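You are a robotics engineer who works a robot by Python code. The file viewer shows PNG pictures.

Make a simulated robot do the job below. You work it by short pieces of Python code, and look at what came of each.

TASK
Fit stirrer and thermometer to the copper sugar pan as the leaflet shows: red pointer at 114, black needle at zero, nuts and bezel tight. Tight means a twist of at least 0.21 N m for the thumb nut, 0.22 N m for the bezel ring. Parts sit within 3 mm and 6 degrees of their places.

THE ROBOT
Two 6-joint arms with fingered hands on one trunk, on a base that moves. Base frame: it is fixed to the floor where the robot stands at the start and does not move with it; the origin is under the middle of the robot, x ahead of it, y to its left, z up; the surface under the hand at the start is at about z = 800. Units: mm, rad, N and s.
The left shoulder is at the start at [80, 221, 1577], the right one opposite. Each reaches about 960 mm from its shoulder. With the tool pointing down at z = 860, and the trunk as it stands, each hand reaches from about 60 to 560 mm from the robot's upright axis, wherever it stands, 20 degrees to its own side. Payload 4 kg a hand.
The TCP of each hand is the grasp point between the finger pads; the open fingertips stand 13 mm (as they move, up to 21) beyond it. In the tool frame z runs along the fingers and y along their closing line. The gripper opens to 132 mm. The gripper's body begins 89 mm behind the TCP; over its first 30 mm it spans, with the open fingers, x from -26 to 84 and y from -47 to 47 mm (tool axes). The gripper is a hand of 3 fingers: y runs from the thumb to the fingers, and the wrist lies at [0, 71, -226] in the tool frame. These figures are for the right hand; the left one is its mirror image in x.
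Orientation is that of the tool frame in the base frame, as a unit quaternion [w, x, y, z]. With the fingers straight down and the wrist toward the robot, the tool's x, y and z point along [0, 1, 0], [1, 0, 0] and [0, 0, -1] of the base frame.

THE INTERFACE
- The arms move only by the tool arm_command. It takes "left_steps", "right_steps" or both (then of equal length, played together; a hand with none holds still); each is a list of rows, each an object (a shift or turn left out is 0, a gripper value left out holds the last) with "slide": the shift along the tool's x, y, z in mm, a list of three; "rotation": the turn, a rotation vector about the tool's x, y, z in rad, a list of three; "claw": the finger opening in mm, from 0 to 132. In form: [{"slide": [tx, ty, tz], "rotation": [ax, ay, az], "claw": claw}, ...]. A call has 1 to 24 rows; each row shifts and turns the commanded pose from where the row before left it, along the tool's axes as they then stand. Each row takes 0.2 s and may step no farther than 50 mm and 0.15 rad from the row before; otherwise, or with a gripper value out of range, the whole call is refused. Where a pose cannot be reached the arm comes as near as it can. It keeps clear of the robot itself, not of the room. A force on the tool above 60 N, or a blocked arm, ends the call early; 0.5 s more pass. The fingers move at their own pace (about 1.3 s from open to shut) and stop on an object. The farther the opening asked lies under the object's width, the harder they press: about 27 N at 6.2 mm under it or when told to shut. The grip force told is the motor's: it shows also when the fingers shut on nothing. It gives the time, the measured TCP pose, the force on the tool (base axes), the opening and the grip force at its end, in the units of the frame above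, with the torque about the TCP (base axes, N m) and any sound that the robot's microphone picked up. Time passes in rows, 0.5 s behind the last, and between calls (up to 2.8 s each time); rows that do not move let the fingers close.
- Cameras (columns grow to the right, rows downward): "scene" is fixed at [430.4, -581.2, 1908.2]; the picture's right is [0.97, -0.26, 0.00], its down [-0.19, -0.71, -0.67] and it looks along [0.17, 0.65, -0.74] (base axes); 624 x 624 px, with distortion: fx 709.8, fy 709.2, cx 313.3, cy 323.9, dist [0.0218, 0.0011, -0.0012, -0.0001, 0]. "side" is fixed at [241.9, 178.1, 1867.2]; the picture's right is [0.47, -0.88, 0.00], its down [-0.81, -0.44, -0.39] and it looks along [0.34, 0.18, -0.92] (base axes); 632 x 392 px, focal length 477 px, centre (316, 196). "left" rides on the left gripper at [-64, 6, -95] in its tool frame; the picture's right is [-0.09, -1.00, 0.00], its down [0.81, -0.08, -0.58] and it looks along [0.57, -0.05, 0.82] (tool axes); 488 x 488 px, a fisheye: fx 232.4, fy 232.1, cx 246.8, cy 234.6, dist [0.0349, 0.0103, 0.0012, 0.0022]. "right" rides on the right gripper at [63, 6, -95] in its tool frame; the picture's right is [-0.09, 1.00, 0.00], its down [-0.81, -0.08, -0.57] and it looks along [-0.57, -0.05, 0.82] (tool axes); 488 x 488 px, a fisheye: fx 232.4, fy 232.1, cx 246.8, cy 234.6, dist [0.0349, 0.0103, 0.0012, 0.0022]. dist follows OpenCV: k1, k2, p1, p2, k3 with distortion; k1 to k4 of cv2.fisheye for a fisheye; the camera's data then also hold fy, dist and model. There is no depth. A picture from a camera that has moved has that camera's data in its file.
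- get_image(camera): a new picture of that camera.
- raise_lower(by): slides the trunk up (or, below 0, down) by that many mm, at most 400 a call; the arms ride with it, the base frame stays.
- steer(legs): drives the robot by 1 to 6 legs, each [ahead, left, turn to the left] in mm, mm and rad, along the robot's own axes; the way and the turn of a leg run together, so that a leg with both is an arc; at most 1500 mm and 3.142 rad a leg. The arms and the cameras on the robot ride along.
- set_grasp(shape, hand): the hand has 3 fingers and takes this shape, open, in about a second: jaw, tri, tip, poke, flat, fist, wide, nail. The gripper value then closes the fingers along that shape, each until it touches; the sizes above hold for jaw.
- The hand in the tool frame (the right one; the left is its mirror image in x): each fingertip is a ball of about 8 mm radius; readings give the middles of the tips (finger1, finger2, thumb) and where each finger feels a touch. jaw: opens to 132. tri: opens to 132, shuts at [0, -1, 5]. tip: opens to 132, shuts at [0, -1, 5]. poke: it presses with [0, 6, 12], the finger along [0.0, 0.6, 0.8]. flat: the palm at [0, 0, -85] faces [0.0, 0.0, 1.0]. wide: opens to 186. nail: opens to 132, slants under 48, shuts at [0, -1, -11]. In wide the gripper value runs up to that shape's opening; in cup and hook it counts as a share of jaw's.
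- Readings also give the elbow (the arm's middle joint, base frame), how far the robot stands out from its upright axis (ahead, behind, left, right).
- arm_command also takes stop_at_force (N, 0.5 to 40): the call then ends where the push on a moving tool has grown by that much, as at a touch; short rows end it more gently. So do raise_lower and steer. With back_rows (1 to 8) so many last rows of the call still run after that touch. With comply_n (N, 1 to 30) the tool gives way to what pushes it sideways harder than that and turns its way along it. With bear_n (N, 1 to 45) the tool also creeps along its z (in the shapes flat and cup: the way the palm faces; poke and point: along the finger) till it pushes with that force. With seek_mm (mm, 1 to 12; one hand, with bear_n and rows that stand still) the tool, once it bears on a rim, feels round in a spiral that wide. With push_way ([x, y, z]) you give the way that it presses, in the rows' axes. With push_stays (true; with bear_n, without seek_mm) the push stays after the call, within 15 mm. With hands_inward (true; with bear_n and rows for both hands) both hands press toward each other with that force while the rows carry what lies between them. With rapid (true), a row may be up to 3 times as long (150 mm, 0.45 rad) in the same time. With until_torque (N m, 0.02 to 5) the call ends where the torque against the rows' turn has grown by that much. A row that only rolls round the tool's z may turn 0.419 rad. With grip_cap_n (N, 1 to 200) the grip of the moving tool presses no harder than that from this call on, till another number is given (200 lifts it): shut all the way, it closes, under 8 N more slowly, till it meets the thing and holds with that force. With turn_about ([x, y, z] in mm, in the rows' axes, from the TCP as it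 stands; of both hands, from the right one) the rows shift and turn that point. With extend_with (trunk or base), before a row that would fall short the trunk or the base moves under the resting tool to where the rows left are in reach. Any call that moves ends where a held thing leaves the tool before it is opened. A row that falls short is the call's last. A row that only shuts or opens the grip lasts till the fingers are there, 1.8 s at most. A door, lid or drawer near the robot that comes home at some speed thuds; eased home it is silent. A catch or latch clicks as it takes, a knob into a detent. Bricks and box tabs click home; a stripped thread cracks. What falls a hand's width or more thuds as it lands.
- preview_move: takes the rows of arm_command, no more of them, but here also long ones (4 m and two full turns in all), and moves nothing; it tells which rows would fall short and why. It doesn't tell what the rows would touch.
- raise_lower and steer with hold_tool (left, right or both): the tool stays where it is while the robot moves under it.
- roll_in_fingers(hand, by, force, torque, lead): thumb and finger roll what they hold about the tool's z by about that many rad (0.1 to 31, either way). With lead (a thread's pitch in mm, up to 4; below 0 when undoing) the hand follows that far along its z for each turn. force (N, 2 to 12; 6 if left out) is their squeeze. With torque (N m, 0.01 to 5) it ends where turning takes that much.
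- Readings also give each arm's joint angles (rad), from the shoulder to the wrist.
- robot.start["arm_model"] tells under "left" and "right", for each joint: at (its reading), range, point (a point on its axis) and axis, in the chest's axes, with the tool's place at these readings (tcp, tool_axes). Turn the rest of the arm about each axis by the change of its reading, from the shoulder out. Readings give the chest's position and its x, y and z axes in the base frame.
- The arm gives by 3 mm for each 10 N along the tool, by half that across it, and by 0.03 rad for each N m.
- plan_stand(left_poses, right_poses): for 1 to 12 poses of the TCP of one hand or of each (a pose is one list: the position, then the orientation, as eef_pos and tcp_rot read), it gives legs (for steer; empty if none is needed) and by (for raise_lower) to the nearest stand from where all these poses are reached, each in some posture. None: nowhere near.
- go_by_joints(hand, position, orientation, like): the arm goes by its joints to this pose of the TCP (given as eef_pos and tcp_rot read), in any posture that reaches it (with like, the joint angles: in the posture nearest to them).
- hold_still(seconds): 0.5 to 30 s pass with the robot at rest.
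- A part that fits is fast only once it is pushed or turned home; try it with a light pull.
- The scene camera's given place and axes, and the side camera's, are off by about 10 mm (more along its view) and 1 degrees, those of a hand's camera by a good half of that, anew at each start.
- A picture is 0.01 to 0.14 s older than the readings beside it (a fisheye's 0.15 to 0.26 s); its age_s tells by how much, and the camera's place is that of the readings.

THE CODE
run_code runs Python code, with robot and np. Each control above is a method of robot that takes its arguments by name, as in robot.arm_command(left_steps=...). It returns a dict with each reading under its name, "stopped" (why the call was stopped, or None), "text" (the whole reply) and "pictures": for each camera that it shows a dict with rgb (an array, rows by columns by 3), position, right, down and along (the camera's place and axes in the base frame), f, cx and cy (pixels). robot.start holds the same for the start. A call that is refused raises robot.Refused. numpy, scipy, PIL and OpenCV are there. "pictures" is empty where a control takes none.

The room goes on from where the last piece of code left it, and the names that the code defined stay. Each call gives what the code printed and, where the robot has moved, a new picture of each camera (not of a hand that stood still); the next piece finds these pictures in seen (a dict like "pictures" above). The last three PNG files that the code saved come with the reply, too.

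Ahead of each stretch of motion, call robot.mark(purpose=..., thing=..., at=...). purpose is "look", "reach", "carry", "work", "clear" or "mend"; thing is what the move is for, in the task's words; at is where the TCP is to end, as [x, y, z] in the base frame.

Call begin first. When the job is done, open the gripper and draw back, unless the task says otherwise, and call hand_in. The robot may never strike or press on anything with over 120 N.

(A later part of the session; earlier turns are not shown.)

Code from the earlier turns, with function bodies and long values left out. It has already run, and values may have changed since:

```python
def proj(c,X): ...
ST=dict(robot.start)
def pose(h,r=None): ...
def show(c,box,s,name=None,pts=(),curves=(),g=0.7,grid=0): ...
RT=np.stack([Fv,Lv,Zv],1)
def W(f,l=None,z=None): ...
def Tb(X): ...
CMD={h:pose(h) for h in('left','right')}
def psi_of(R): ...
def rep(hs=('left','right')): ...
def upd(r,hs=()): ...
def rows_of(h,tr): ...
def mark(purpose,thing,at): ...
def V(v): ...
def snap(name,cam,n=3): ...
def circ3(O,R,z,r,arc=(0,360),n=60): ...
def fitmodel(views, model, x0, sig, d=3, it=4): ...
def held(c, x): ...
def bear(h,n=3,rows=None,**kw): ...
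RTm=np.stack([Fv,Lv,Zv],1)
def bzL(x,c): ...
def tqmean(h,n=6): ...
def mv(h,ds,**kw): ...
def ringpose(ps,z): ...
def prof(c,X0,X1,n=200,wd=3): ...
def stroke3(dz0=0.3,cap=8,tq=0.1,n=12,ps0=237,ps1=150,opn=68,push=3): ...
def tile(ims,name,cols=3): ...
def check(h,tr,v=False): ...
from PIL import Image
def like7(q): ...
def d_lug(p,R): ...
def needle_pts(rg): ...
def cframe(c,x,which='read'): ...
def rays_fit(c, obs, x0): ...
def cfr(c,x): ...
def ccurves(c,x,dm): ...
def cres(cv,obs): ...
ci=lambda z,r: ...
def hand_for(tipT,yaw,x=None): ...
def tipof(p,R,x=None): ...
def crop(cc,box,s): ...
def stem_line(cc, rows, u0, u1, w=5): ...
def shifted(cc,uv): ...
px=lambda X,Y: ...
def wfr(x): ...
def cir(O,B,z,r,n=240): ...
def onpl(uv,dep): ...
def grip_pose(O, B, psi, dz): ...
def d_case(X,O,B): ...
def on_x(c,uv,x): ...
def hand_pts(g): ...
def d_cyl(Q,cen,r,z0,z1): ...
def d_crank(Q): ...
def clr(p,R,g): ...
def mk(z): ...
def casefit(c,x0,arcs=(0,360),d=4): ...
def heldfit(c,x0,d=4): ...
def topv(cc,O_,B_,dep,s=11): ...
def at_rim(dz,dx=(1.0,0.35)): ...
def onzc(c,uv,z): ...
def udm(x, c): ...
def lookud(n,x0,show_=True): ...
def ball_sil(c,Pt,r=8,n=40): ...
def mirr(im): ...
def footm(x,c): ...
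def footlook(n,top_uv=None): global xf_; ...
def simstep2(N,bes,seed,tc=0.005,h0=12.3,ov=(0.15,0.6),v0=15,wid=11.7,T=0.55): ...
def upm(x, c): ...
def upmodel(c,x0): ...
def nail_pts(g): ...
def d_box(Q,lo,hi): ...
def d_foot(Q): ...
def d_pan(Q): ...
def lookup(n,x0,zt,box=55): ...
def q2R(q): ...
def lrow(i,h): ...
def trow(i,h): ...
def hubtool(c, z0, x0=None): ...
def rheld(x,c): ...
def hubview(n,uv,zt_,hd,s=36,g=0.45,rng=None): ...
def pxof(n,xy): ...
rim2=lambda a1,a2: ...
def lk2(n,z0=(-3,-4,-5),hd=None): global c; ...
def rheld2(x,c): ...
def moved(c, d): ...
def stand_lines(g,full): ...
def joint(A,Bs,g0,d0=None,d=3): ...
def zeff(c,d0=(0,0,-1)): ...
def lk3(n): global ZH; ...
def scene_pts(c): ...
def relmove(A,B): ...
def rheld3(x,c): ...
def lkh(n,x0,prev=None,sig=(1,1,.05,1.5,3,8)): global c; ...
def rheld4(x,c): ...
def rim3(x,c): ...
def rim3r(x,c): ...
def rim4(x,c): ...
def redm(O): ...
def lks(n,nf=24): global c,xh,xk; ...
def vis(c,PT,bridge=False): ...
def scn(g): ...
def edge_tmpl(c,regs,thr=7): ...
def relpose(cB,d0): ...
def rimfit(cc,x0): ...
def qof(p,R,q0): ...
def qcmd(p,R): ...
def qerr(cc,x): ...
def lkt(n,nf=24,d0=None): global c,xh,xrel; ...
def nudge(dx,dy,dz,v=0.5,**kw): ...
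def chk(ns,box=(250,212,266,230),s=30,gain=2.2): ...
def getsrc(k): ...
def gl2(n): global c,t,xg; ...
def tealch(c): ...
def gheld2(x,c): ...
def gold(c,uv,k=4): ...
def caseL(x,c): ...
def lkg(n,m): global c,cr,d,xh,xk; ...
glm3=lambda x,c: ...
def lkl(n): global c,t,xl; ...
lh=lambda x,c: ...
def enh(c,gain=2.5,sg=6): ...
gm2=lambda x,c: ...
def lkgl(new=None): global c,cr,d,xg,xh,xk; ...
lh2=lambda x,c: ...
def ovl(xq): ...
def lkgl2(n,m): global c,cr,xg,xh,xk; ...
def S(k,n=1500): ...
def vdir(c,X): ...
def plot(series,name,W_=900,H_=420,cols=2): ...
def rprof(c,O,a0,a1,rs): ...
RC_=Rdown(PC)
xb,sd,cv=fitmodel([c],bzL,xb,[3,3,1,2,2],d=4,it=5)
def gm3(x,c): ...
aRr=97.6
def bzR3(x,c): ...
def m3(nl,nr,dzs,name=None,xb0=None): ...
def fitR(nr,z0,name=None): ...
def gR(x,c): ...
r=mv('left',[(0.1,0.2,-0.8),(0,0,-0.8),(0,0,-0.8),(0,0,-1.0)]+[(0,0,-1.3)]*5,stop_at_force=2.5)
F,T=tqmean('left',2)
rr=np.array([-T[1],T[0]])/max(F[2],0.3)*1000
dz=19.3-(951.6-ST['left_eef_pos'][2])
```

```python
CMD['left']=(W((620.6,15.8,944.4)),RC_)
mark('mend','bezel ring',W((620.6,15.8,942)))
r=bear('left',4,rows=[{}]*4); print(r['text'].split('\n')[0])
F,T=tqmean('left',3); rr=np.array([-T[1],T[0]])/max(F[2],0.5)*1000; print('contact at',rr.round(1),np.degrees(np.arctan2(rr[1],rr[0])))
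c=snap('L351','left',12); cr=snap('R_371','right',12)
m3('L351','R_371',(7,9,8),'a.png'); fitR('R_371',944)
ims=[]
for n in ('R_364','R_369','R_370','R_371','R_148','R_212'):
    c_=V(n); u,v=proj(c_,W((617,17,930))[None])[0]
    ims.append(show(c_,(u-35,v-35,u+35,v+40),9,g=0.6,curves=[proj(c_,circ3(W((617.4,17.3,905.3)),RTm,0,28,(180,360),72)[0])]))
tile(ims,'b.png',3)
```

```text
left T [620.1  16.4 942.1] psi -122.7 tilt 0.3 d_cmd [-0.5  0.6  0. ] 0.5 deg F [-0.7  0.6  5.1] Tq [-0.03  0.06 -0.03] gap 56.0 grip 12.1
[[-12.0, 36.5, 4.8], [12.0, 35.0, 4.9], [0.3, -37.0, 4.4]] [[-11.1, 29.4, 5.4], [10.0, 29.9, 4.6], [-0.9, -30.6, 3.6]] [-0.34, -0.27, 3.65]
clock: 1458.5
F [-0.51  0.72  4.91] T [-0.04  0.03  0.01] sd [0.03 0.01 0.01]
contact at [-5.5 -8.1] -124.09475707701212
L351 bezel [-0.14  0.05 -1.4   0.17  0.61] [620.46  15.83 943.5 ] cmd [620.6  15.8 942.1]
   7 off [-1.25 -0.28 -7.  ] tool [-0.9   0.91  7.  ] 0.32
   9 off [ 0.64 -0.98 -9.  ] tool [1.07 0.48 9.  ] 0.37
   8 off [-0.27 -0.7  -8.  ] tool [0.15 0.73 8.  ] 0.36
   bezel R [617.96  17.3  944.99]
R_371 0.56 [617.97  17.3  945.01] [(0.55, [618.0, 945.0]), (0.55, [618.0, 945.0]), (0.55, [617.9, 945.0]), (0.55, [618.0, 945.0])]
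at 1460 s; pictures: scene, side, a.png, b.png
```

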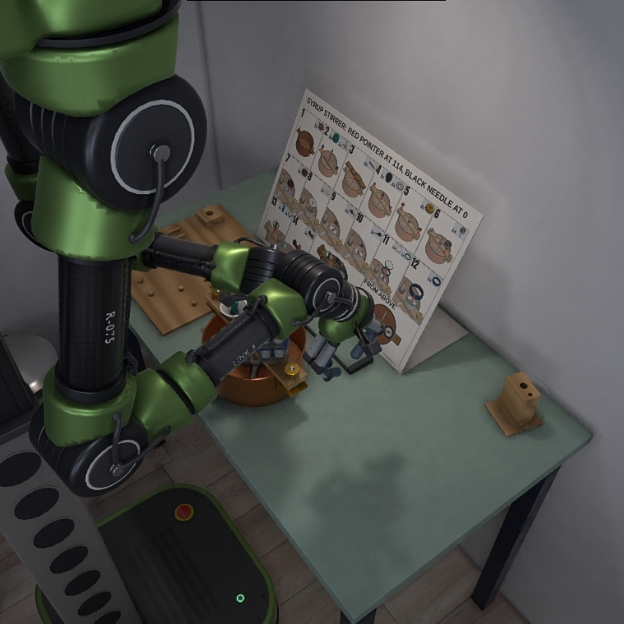

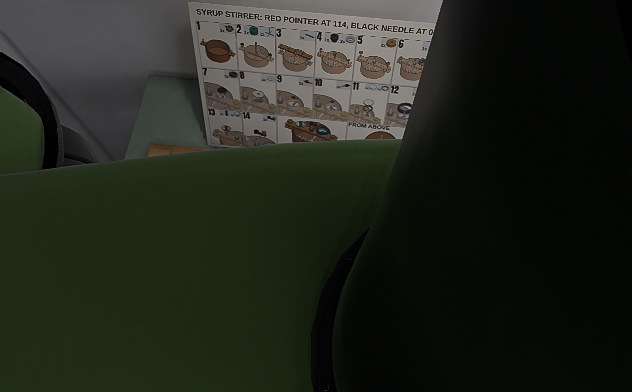

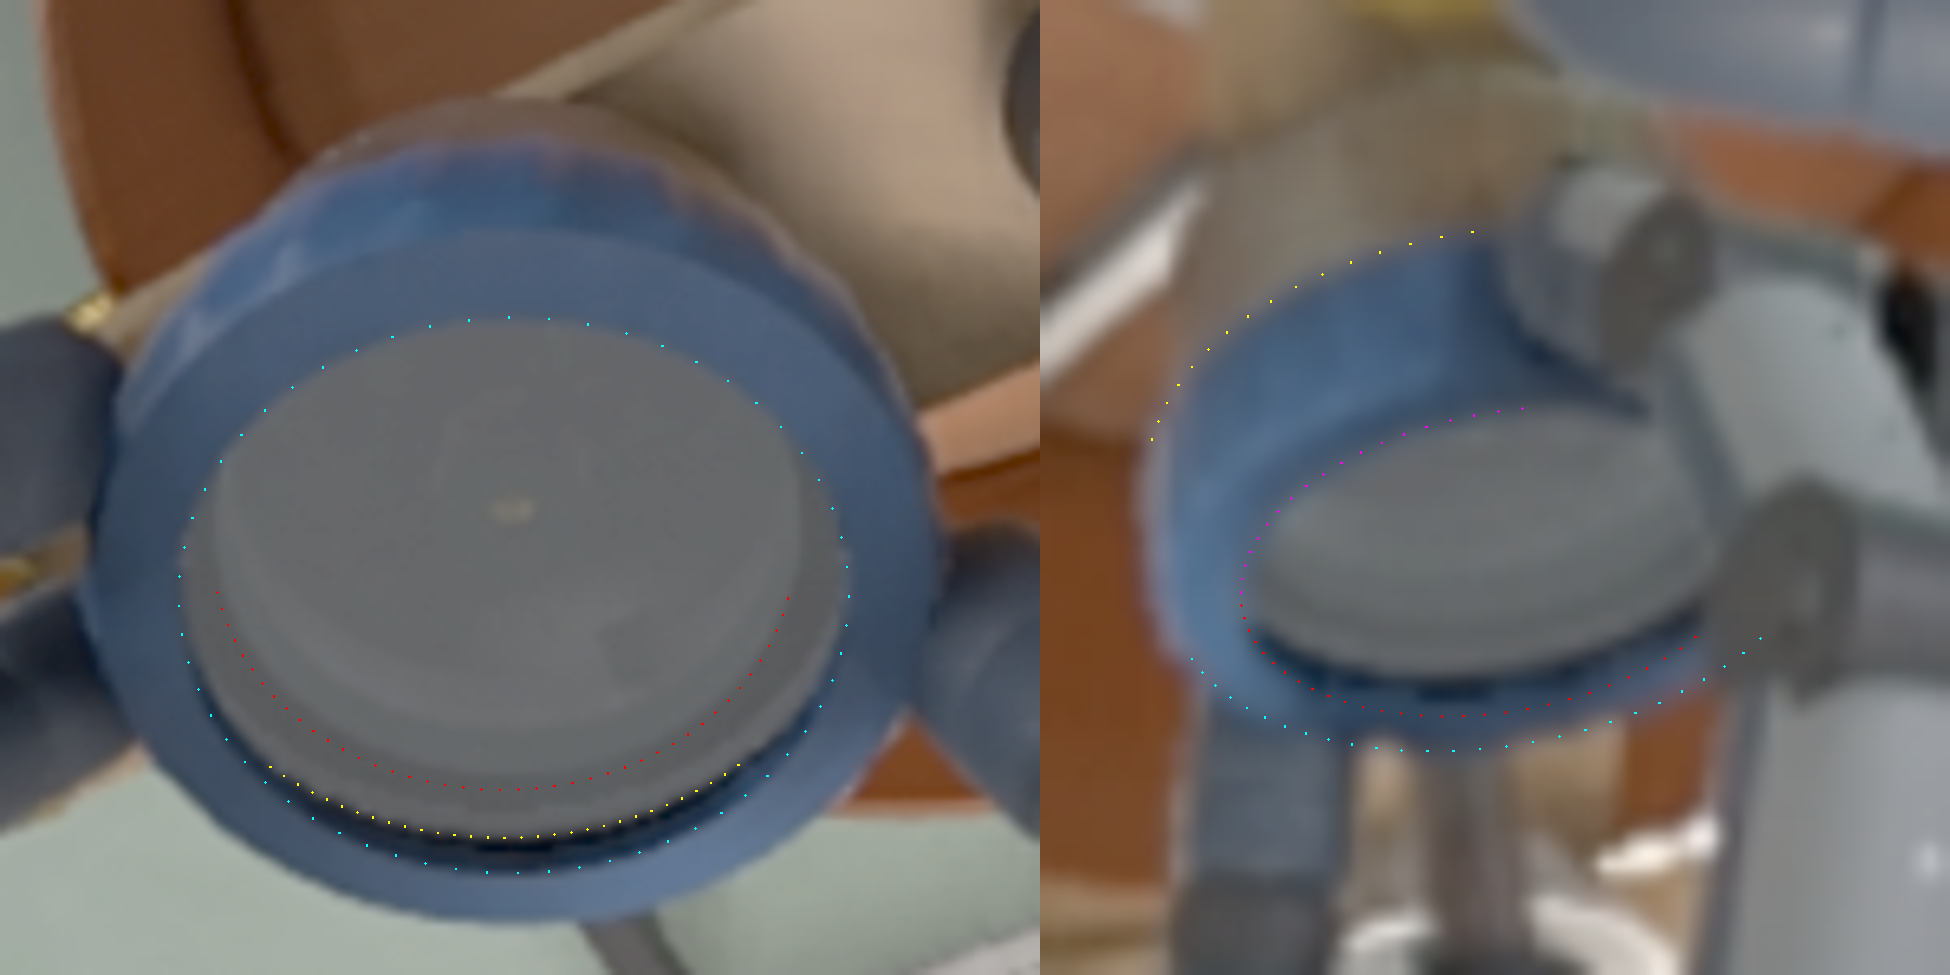

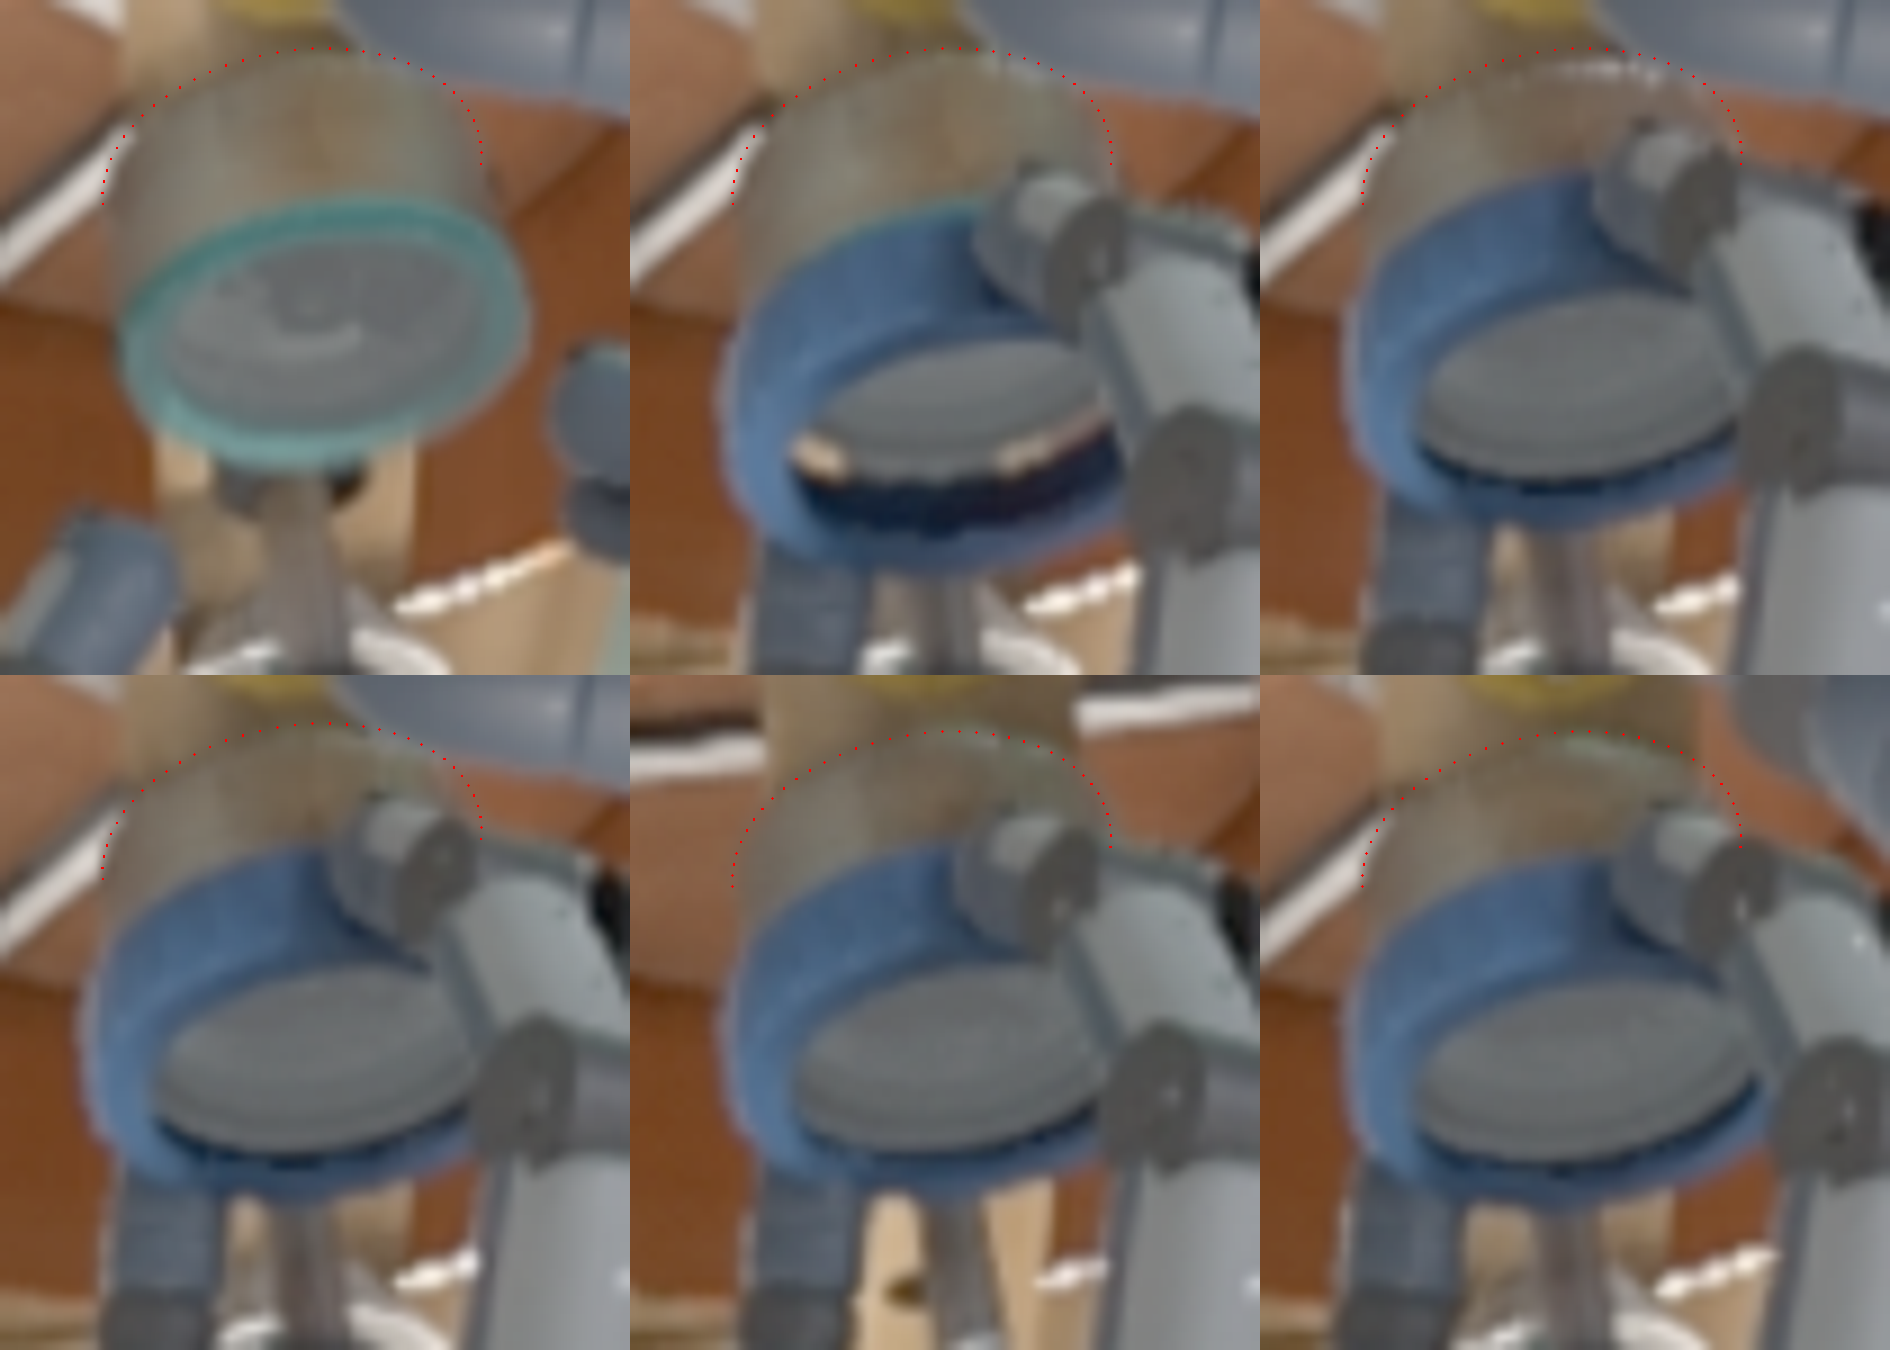

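```python
GO=np.array([-0.15,0.25,0.]); RC0=Tb(CMD['left'][0]+RC_@GO)[:2]; RC1=RC0+[-0.17,-1.1]; print(RC0,RC1)
for ps in (237,215,195,170,150):
    p,R=ringpose(ps,940); print(ps,[round(float(d_crank((p+hand_pts(g)@R.T)@RT).min()-8),1) for g in (56,68)],round(float(check('left',[(p,R,56)])),2),end='; ')
z0=CMD['left'][0][2]; n=14
tr=[(*ringpose(237-87*i/n,z0),0) for i in range(1,n+1)]
r=upd(robot.arm_command(left_steps=rows_of('left',tr),until_torque=0.12,bear_n=3,grip_cap_n=9))
ps=psi_of(pose('left')[1])%360 if r['stopped'] else 150
CMD['left']=ringpose(ps,pose('left')[0][2]); rep(('left',)); print(r.get('left_touch')); print(r['text'].split('\n')[0], r.get('heard'))
a=aRr
def ringz2(n):
    c_=V(n); O=np.array([617.6,17.3,0]); dn=np.array([np.cos(np.radians(aRr+180+12)),np.sin(np.radians(aRr+180+12)),0]); df=np.array([np.cos(np.radians(aRr)),np.sin(np.radians(aRr)),0])
    P=prof(c_,W(O+dn*31.9+[0,0,918]),W(O+dn*31.9+[0,0,940])); q=np.log(P[:,2]/P[:,0]); zz=np.linspace(918,940,200)
    th=(q[:20].mean()+q.max())/2; i=np.argmax(q>th); z1=np.interp(th,q[i-1:i+1],zz[i-1:i+1])
    P=prof(c_,W(O+df*30.6+[0,0,935]),W(O+df*30.6+[0,0,960])); q=np.log(P[:,2]/P[:,0]); zz=np.linspace(935,960,200)
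    j=q.argmax(); th=(q[-20:].mean()+q.max())/2; i=j+np.argmax(q[j:]<th); z2=np.interp(-th,-q[i-1:i+1],zz[i-1:i+1])
    print(n,'near lower edge %.2f  far top edge %.2f'%(z1,z2))
def lookc(n):
    global xb,c,cr
    c=snap('L%d'%n,'left',6); cr=snap('R_%d'%(n+20),'right',10)
    xb,sd,cvb=fitmodel([c],bzL,xb,[3,3,1,1,1],d=3,it=5); print('ring',xb.round(2),Tb(held(c,xb)[0]).round(2)); ringz2('R_%d'%(n+20))
    i1=show(c,(100,90,400,370),3.4,curves=cvb[0],g=0.6); u,v=proj(cr,W((617,17,940))[None])[0]; i2=show(cr,(u-50,v-55,u+50,v+50),9,g=0.6)
    im=Image.new('RGB',(1920,952)); im.paste(i1,(0,0)); im.paste(i2,(1020,0)); im.save('a.png')
ringz2('R_371'); lookc(352)
```

```text
[620.34  15.67] [620.17  14.57]
237 [20.2, 19.5] 0.23; 215 [36.9, 37.9] 0.46; 195 [50.8, 53.2] 0.69; 170 [39.8, 42.3] 0.7; 150 [26.0, 27.2] 0.22; left T [619.1  14.  942.6] psi 150.5 tilt 0.2 d_cmd [-1.2 -0.3  0. ] 0.5 deg F [-0.1 -0.4  1.5] Tq [-0.01 -0.05  0.03] gap 56.3 grip 9.1
[[-11.0, 29.4, 4.9], [9.7, 29.9, 3.8], [-1.1, -30.5, 4.1]]
clock: 1463.3 None
R_371 near lower edge 930.87  far top edge 942.69
ring [-0.16 -0.36 -1.28 -0.03  0.12] [620.7   14.28 943.88]
R_372 near lower edge 929.78  far top edge 942.46
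at 1463 s; pictures: scene, left, side, a.png
```

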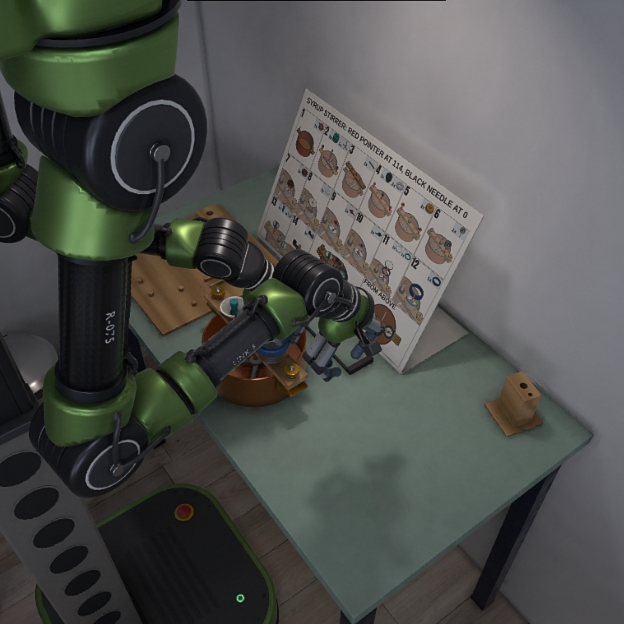

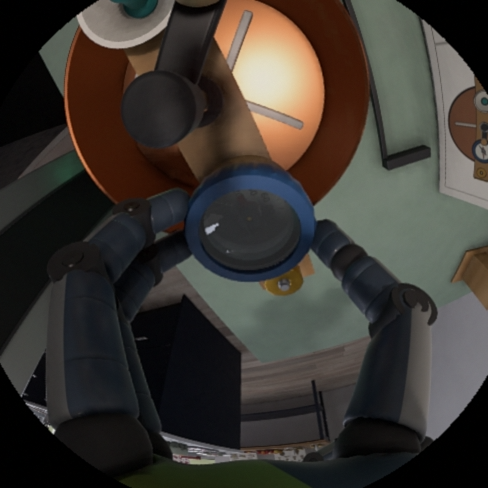

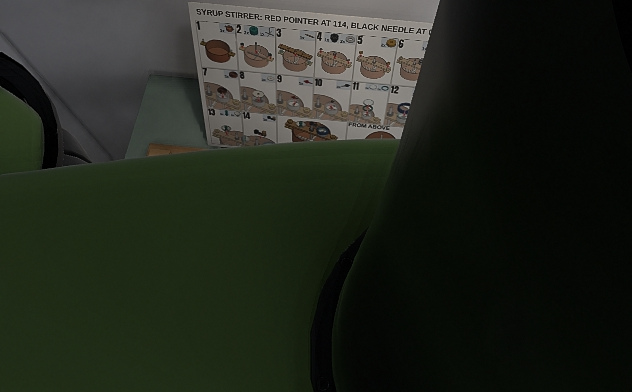

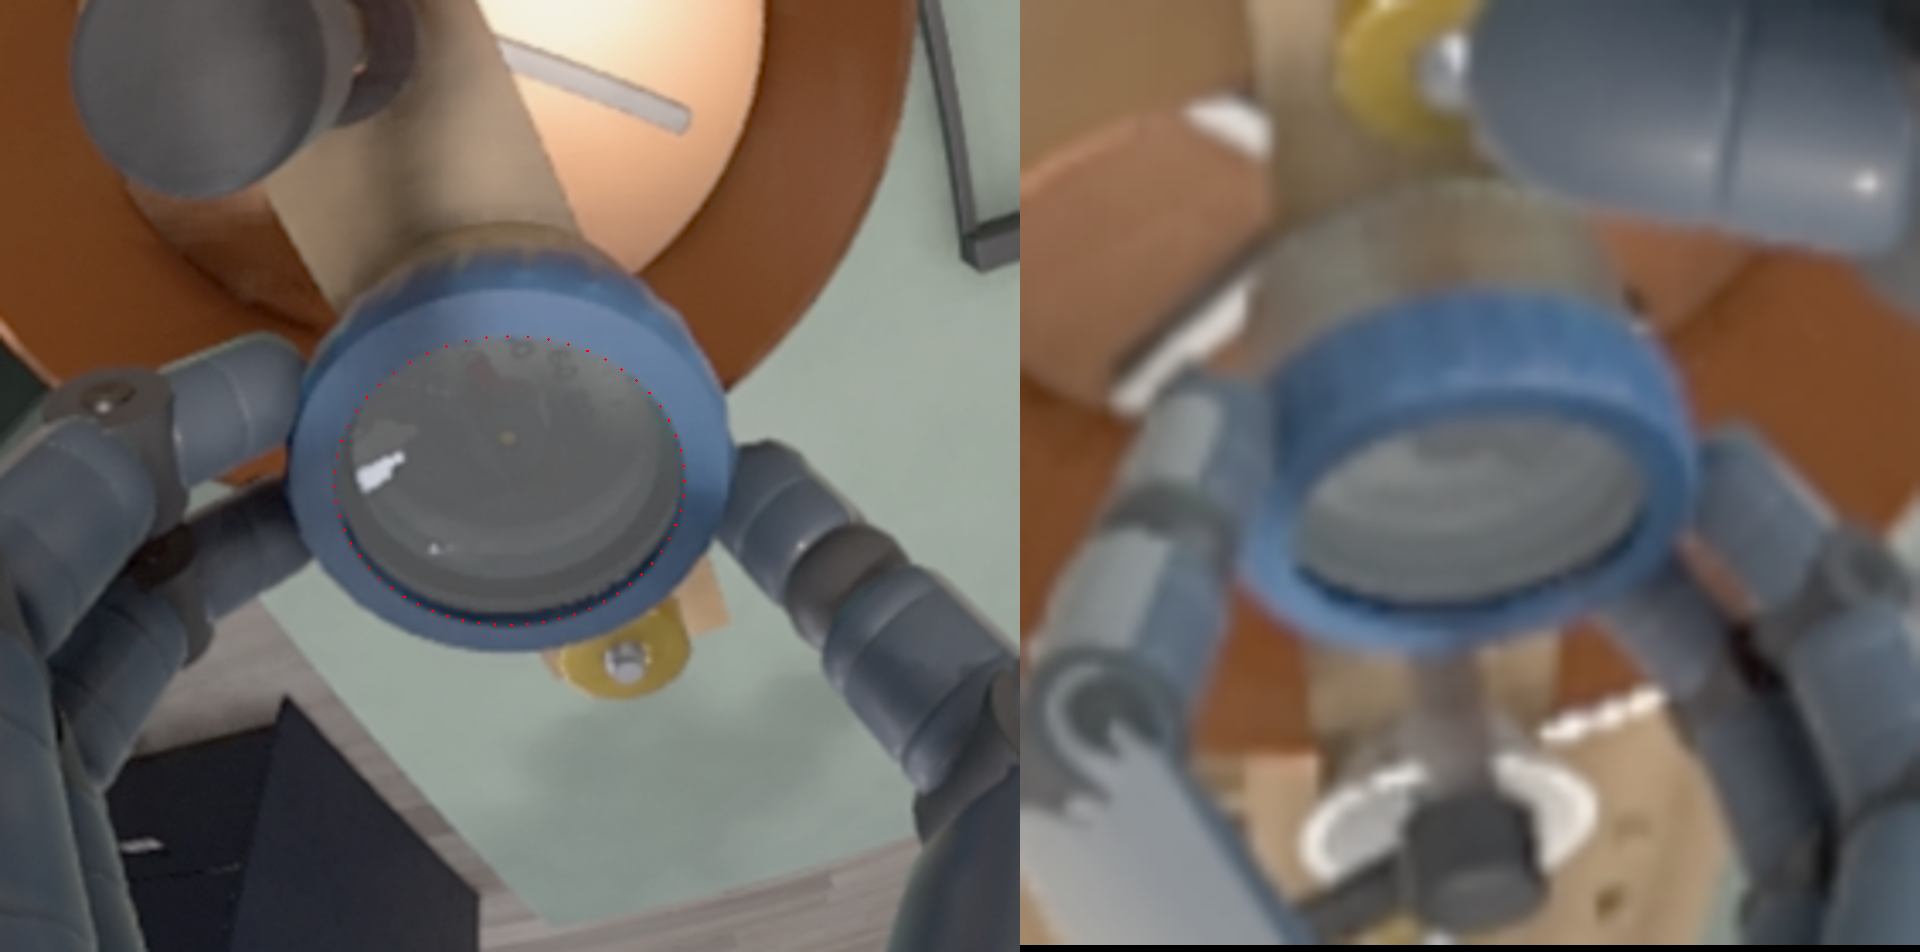

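```python
for k in range(3):
    r=stroke3(dz0=1.2,n=13)
    F=Tb(r['left_wrist_force']); print(r.get('heard'))
    if r['stopped'] or np.hypot(*F[:2])>4 or r['left_wrist_torque'][2]>0.09: break
    RC1=RC1+0.12*F[:2]
print(r['text'].split('\n')[0]); lookc(353)
```

```text
left T [620.6  16.2 942.7] psi -122.7 tilt 0.3 d_cmd [-0.   0.4 -1.1] 0.4 deg F [ 0.9 -0.6  0. ] Tq [-0.   -0.03  0.01] gap 56.4 grip 8.3
[[-10.2, 30.3, 5.0], [10.5, 29.9, 4.9], [-1.1, -30.4, 3.8]]
left T [620.3  15.5 941.8] psi 150.1 tilt 0.3 d_cmd [-0.   1.2  0. ] 0.3 deg F [-1.2  0.7  2.2] Tq [0.02 0.06 0.05] gap 55.8 grip 8.0
[[-9.4, 31.4, 5.7], [10.0, 29.4, 5.3], [-0.8, -31.6, 3.4]]
None
left T [619.5  15.8 940.3] psi -122.7 tilt 0.2 d_cmd [-1.1 -0.  -2.7] 0.4 deg F [0.3 0.3 0.4] Tq [ 0.02  0.01 -0.04] gap 55.8 grip 7.8
[[-8.7, 30.8, 5.3], [8.4, 30.7, 4.7], [0.8, -30.5, 3.9]]
left T [619.1  15.1 941.6] psi 150.0 tilt 0.1 d_cmd [-1.   0.7  0. ] 0.1 deg F [0.  2.8 3.6] Tq [0.03 0.04 0.08] gap 55.8 grip 8.1
[[-8.8, 31.2, 4.9], [8.7, 29.8, 4.7], [0.4, -30.1, 4.4]]
None
left T [620.5  16.3 941.8] psi -122.9 tilt 0.2 d_cmd [-0.1  0.5 -1. ] 0.2 deg F [0.1 1.  0.3] Tq [0.01 0.01 0.02] gap 56.0 grip 8.2
[[-8.8, 30.3, 4.5], [9.0, 29.0, 4.5], [0.5, -30.8, 4.1]]
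left T [619.5  13.7 940.2] psi 150.1 tilt 0.3 d_cmd [-0.7 -1.   0. ] 0.3 deg F [-2.6  0.1  1. ] Tq [0.01 0.04 0.01] gap 55.7 grip 7.9
[[-8.3, 30.4, 5.1], [9.0, 29.3, 4.5], [-0.2, -30.7, 3.5]]
None
clock: 1484.5
ring [-0.76  0.09 -2.58 -0.12  0.14] [620.47  15.43 942.78]
R_373 near lower edge 928.34  far top edge 941.36
at 1484 s; pictures: scene, side, a.png
```

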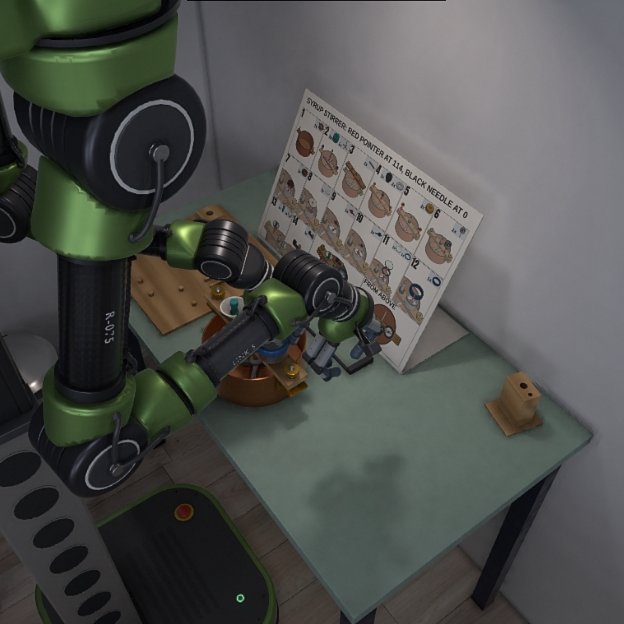

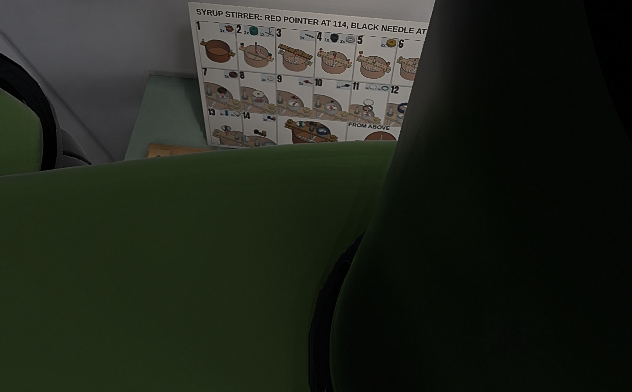

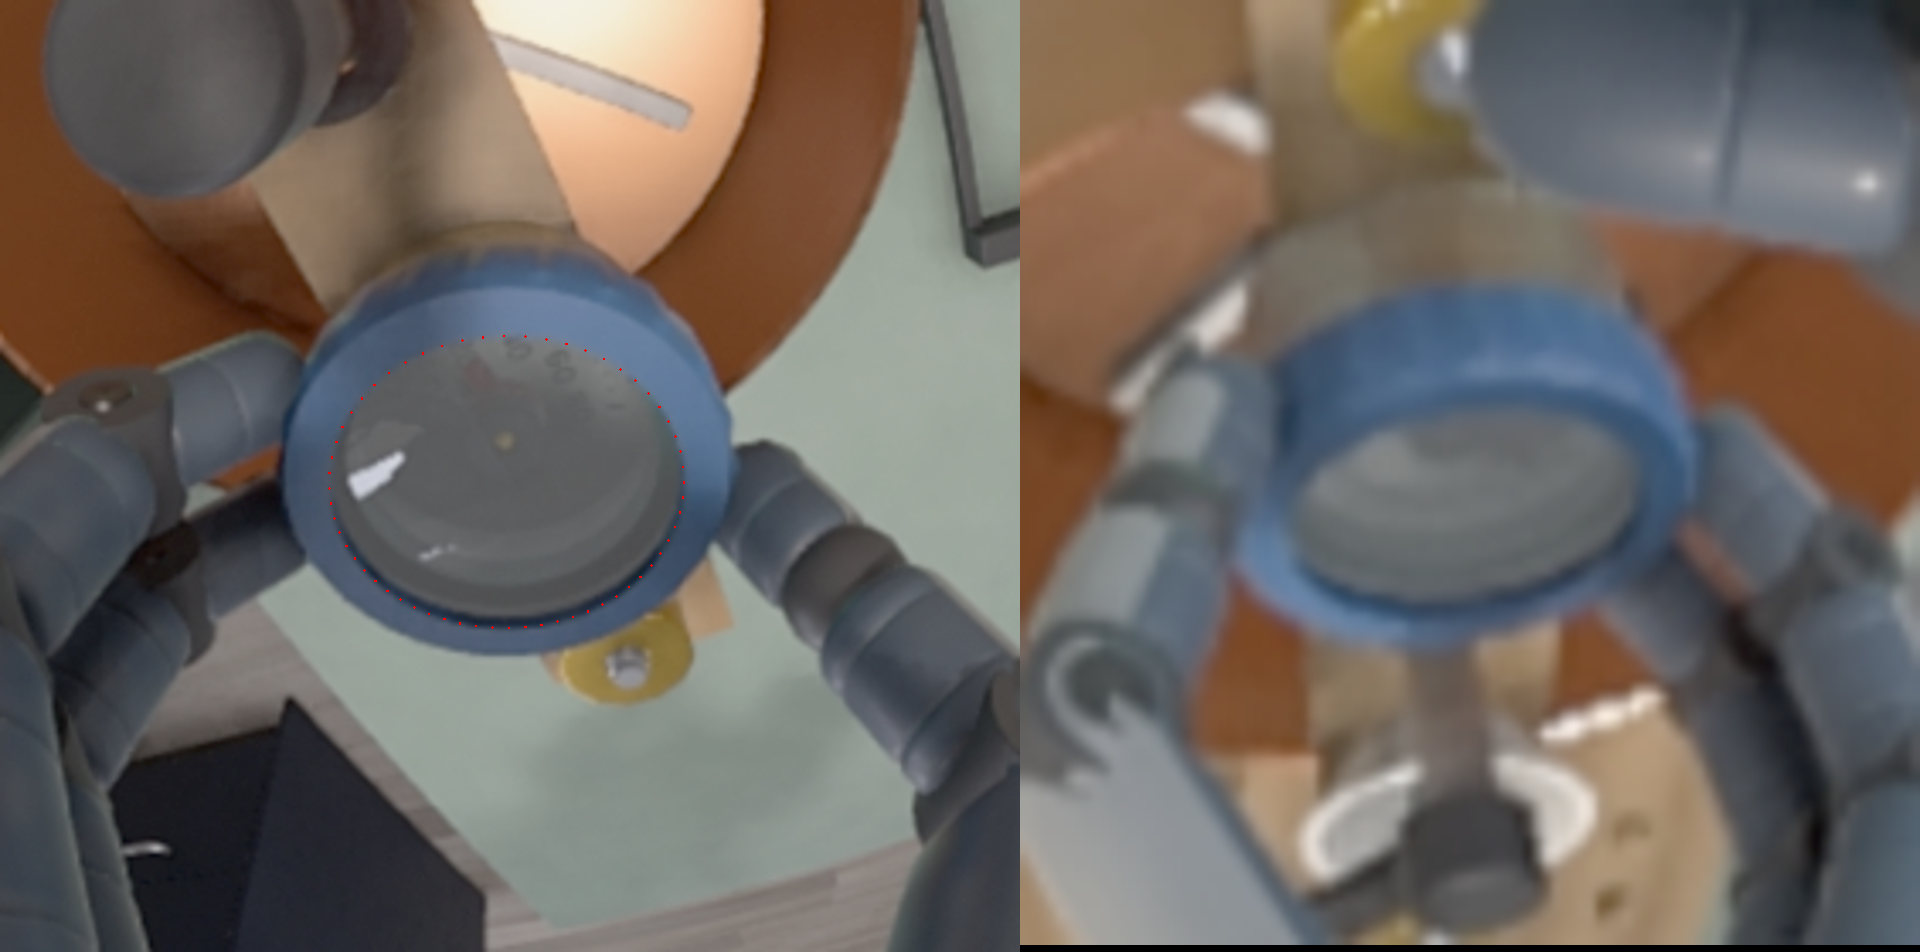

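```python
for k in range(4):
    r=stroke3(dz0=1.6,n=13)
    F=Tb(r['left_wrist_force']); print(r.get('heard'))
    if r['stopped'] or np.hypot(*F[:2])>4.5 or r['left_wrist_torque'][2]>0.1: break
    RC1=RC1+0.12*F[:2]
print(r['text'].split('\n')[0]); lookc(354)
```

```text
left T [619.1  16.1 941.6] psi -122.8 tilt 0.2 d_cmd [-1.5  0.3 -0.2] 0.3 deg F [0.5 1.6 0.9] Tq [-0.04 -0.    0.03] gap 56.1 grip 8.2
[[-10.4, 29.9, 4.8], [8.5, 29.7, 4.6], [1.0, -30.0, 3.5]]
left T [618.5  14.  939.5] psi 150.3 tilt 0.4 d_cmd [-1.4 -0.7  0. ] 0.5 deg F [-0.4  1.   3.1] Tq [-0.02 -0.    0.03] gap 55.7 grip 8.0
[[-10.4, 30.0, 5.2], [9.0, 30.1, 4.3], [-0.1, -31.1, 4.2]]
None
left T [618.7  14.5 940.5] psi -122.8 tilt 0.3 d_cmd [-1.9 -1.3 -0.6] 0.4 deg F [ 1.4  0.4 -0.1] Tq [-0.01 -0.02  0.01] gap 56.0 grip 7.6
[[-9.5, 30.4, 4.9], [11.3, 30.1, 5.3], [0.8, -30.9, 4.0]]
left T [618.4  15.1 940.1] psi 150.5 tilt 0.2 d_cmd [-1.4  0.3  0. ] 0.6 deg F [0.3 2.  1.1] Tq [0.04 0.03 0.03] gap 56.2 grip 8.2
[[-10.4, 28.7, 4.6], [10.2, 28.8, 4.6], [1.0, -32.9, 4.1]]
None
left T [618.5  14.9 939.7] psi -122.8 tilt 0.3 d_cmd [-2.1 -0.9 -2. ] 0.3 deg F [0.4 0.4 0.4] Tq [-0.03  0.01  0.  ] gap 56.3 grip 7.5
[[-10.2, 30.1, 4.8], [10.9, 30.9, 4.5], [0.8, -30.5, 3.7]]
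left T [618.6  15.  938.5] psi 150.2 tilt 0.3 d_cmd [-1.3 -0.1  0. ] 0.4 deg F [ 0.7 -0.1  2.1] Tq [ 0.01 -0.    0.06] gap 55.8 grip 7.9
[[-10.4, 29.5, 5.8], [9.9, 29.3, 5.3], [-1.5, -30.4, 4.5]]
None
left T [619.7  15.4 940.3] psi -122.8 tilt 0.3 d_cmd [-0.9 -0.4  0.2] 0.3 deg F [1.2 1.3 0. ] Tq [0.01 0.01 0.  ] gap 56.7 grip 8.0
[[-10.0, 29.3, 5.0], [9.3, 29.4, 5.2], [-0.5, -30.5, 3.9]]
left T [618.7  14.  938.6] psi 150.3 tilt 0.1 d_cmd [-1.3 -1.1  0. ] 0.3 deg F [1.1 2.  3.8] Tq [ 0.04 -0.01  0.05] gap 56.5 grip 7.6
[[-10.3, 30.1, 4.9], [9.6, 28.0, 4.7], [-1.3, -31.5, 4.3]]
None
clock: 1512.6
ring [-0.14 -0.96 -2.57 -0.1  -0.02] [620.83  14.74 941.17]
R_374 near lower edge 926.46  far top edge 939.84
at 1513 s; pictures: scene, side, a.png
```

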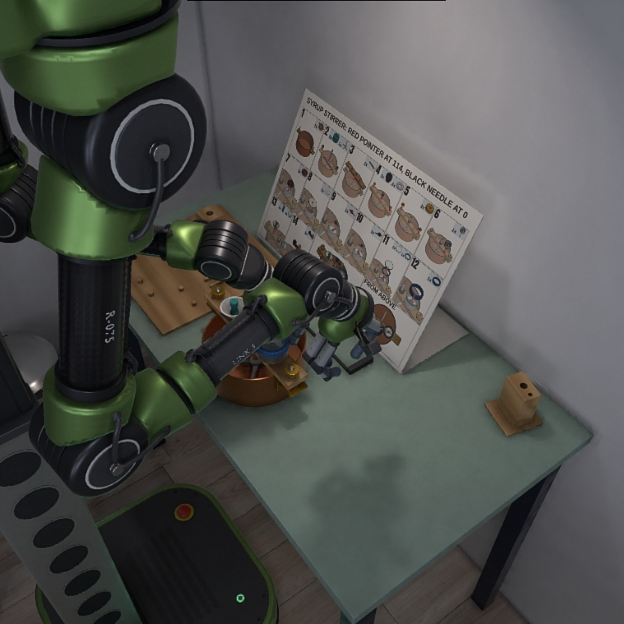

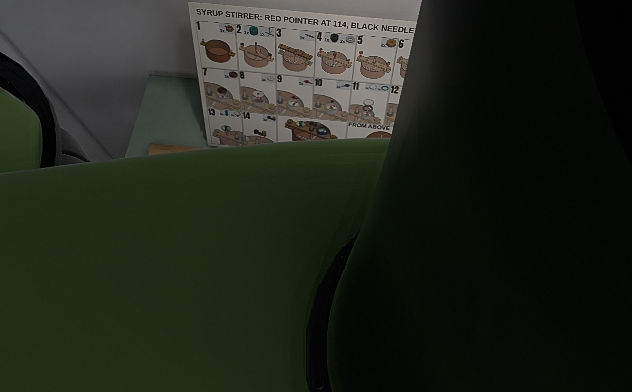

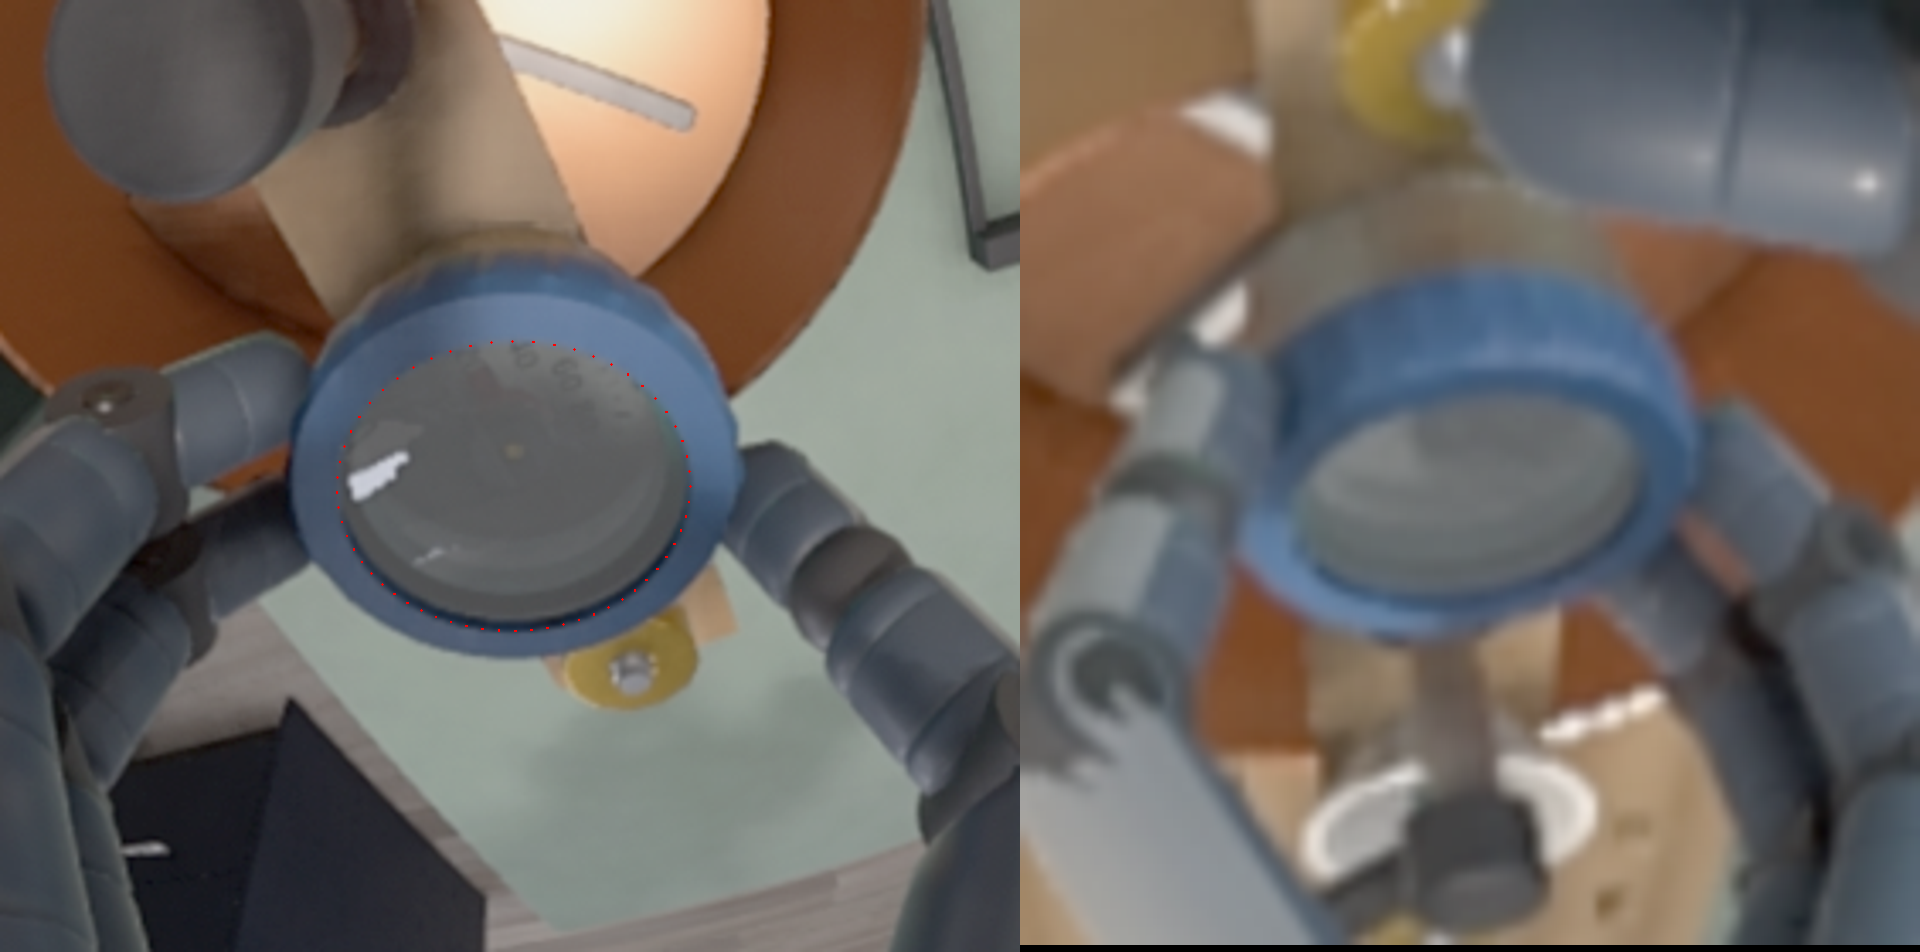

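```python
for k in range(5):
    r=stroke3(dz0=1.6,n=14,cap=10)
    F=Tb(r['left_wrist_force']); print(r.get('heard'))
    if r['stopped'] or np.hypot(*F[:2])>4.5 or r['left_wrist_torque'][2]>0.1: break
    RC1=RC1+0.12*F[:2]
print(r['text'].split('\n')[0]); lookc(355)
```

```text
left T [618.8  14.1 938.9] psi -122.7 tilt 0.3 d_cmd [-1.8 -1.7 -1.3] 0.5 deg F [0.8 0.4 1.4] Tq [0.03 0.03 0.01] gap 55.6 grip 10.2
[[-8.7, 30.0, 4.8], [9.7, 29.0, 4.5], [-0.6, -31.1, 3.3]]
left T [618.6  14.5 938.1] psi 150.6 tilt 0.3 d_cmd [-1.5 -0.8  0. ] 0.7 deg F [2.6 1.1 3.7] Tq [0.04 0.02 0.04] gap 55.7 grip 10.0
[[-8.8, 30.0, 4.2], [9.9, 28.7, 5.6], [0.3, -31.2, 3.3]]
None
left T [618.4  17.6 938.8] psi -122.7 tilt 0.2 d_cmd [-2.2  1.8 -0.9] 0.4 deg F [ 0.5  0.5 -0.4] Tq [ 0.02 -0.01 -0.01] gap 55.8 grip 9.8
[[-9.4, 29.2, 5.3], [9.1, 30.9, 4.8], [-0.3, -29.4, 3.6]]
left T [619.6  16.2 937.1] psi 150.5 tilt 0.2 d_cmd [-0.8  0.7  0. ] 0.5 deg F [2.6 0.6 3.5] Tq [0.04 0.01 0.03] gap 55.5 grip 10.5
[[-8.6, 29.8, 4.8], [8.9, 30.2, 4.4], [-0.1, -31.0, 3.8]]
None
left T [619.5  15.5 939.4] psi -122.6 tilt 0.3 d_cmd [-1.1 -0.3  0.7] 0.6 deg F [0.6 0.9 1.1] Tq [ 0.02 -0.02  0.  ] gap 55.5 grip 9.7
[[-9.9, 29.9, 5.9], [8.6, 30.9, 5.2], [0.2, -30.9, 3.6]]
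left T [619.1  14.8 937.4] psi 150.6 tilt 0.4 d_cmd [-1.5 -0.7  0. ] 0.7 deg F [ 0.9 -0.1  2.8] Tq [-0.04  0.01  0.  ] gap 55.5 grip 9.6
[[-10.1, 29.6, 5.6], [8.9, 30.7, 5.0], [-0.6, -31.0, 4.3]]
None
left T [618.3  16.5 939.8] psi -122.4 tilt 0.3 d_cmd [-2.3  0.7  0.8] 0.6 deg F [-0.4  0.3 -0.2] Tq [-0.05  0.05  0.02] gap 55.7 grip 10.1
[[-9.7, 29.6, 5.4], [11.1, 30.4, 5.3], [1.2, -31.3, 4.0]]
left T [619.3  17.3 936.5] psi 150.8 tilt 0.2 d_cmd [-1.5  1.7  0. ] 0.8 deg F [3.  1.1 2.6] Tq [0.02 0.02 0.05] gap 56.4 grip 10.4
[[-10.2, 29.1, 5.0], [10.6, 30.5, 4.6], [1.2, -30.9, 4.3]]
None
left T [619.2  15.3 938.5] psi -122.4 tilt 0.2 d_cmd [-1.4 -0.5  0.4] 0.6 deg F [ 0.2 -0.8 -0.1] Tq [-0.02 -0.02  0.05] gap 56.3 grip 10.5
[[-10.9, 30.0, 4.6], [10.5, 29.8, 5.1], [0.9, -31.3, 3.5]]
STOPPED: stopped in row 12 (left hand): the torque grew by the amount asked; the commanded pose is now the measured one
left T [619.5  15.5 938.4] psi 168.7 tilt 0.1 d_cmd [-1.6 -0.1  0. ] 0.1 deg F [ 0.4 -0.3  0.2] Tq [0.02 0.05 0.  ] gap 55.8 grip 9.9
[[-10.5, 29.1, 5.7], [9.9, 30.3, 4.7], [0.4, -31.3, 3.9]]
None
clock: 1549.1
ring [ 1.47 -0.37 -1.7   0.35 -0.19] [621.17  14.16 940.1 ]
R_375 near lower edge 925.28  far top edge 939.49
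at 1549 s; pictures: scene, left, side, a.png
```

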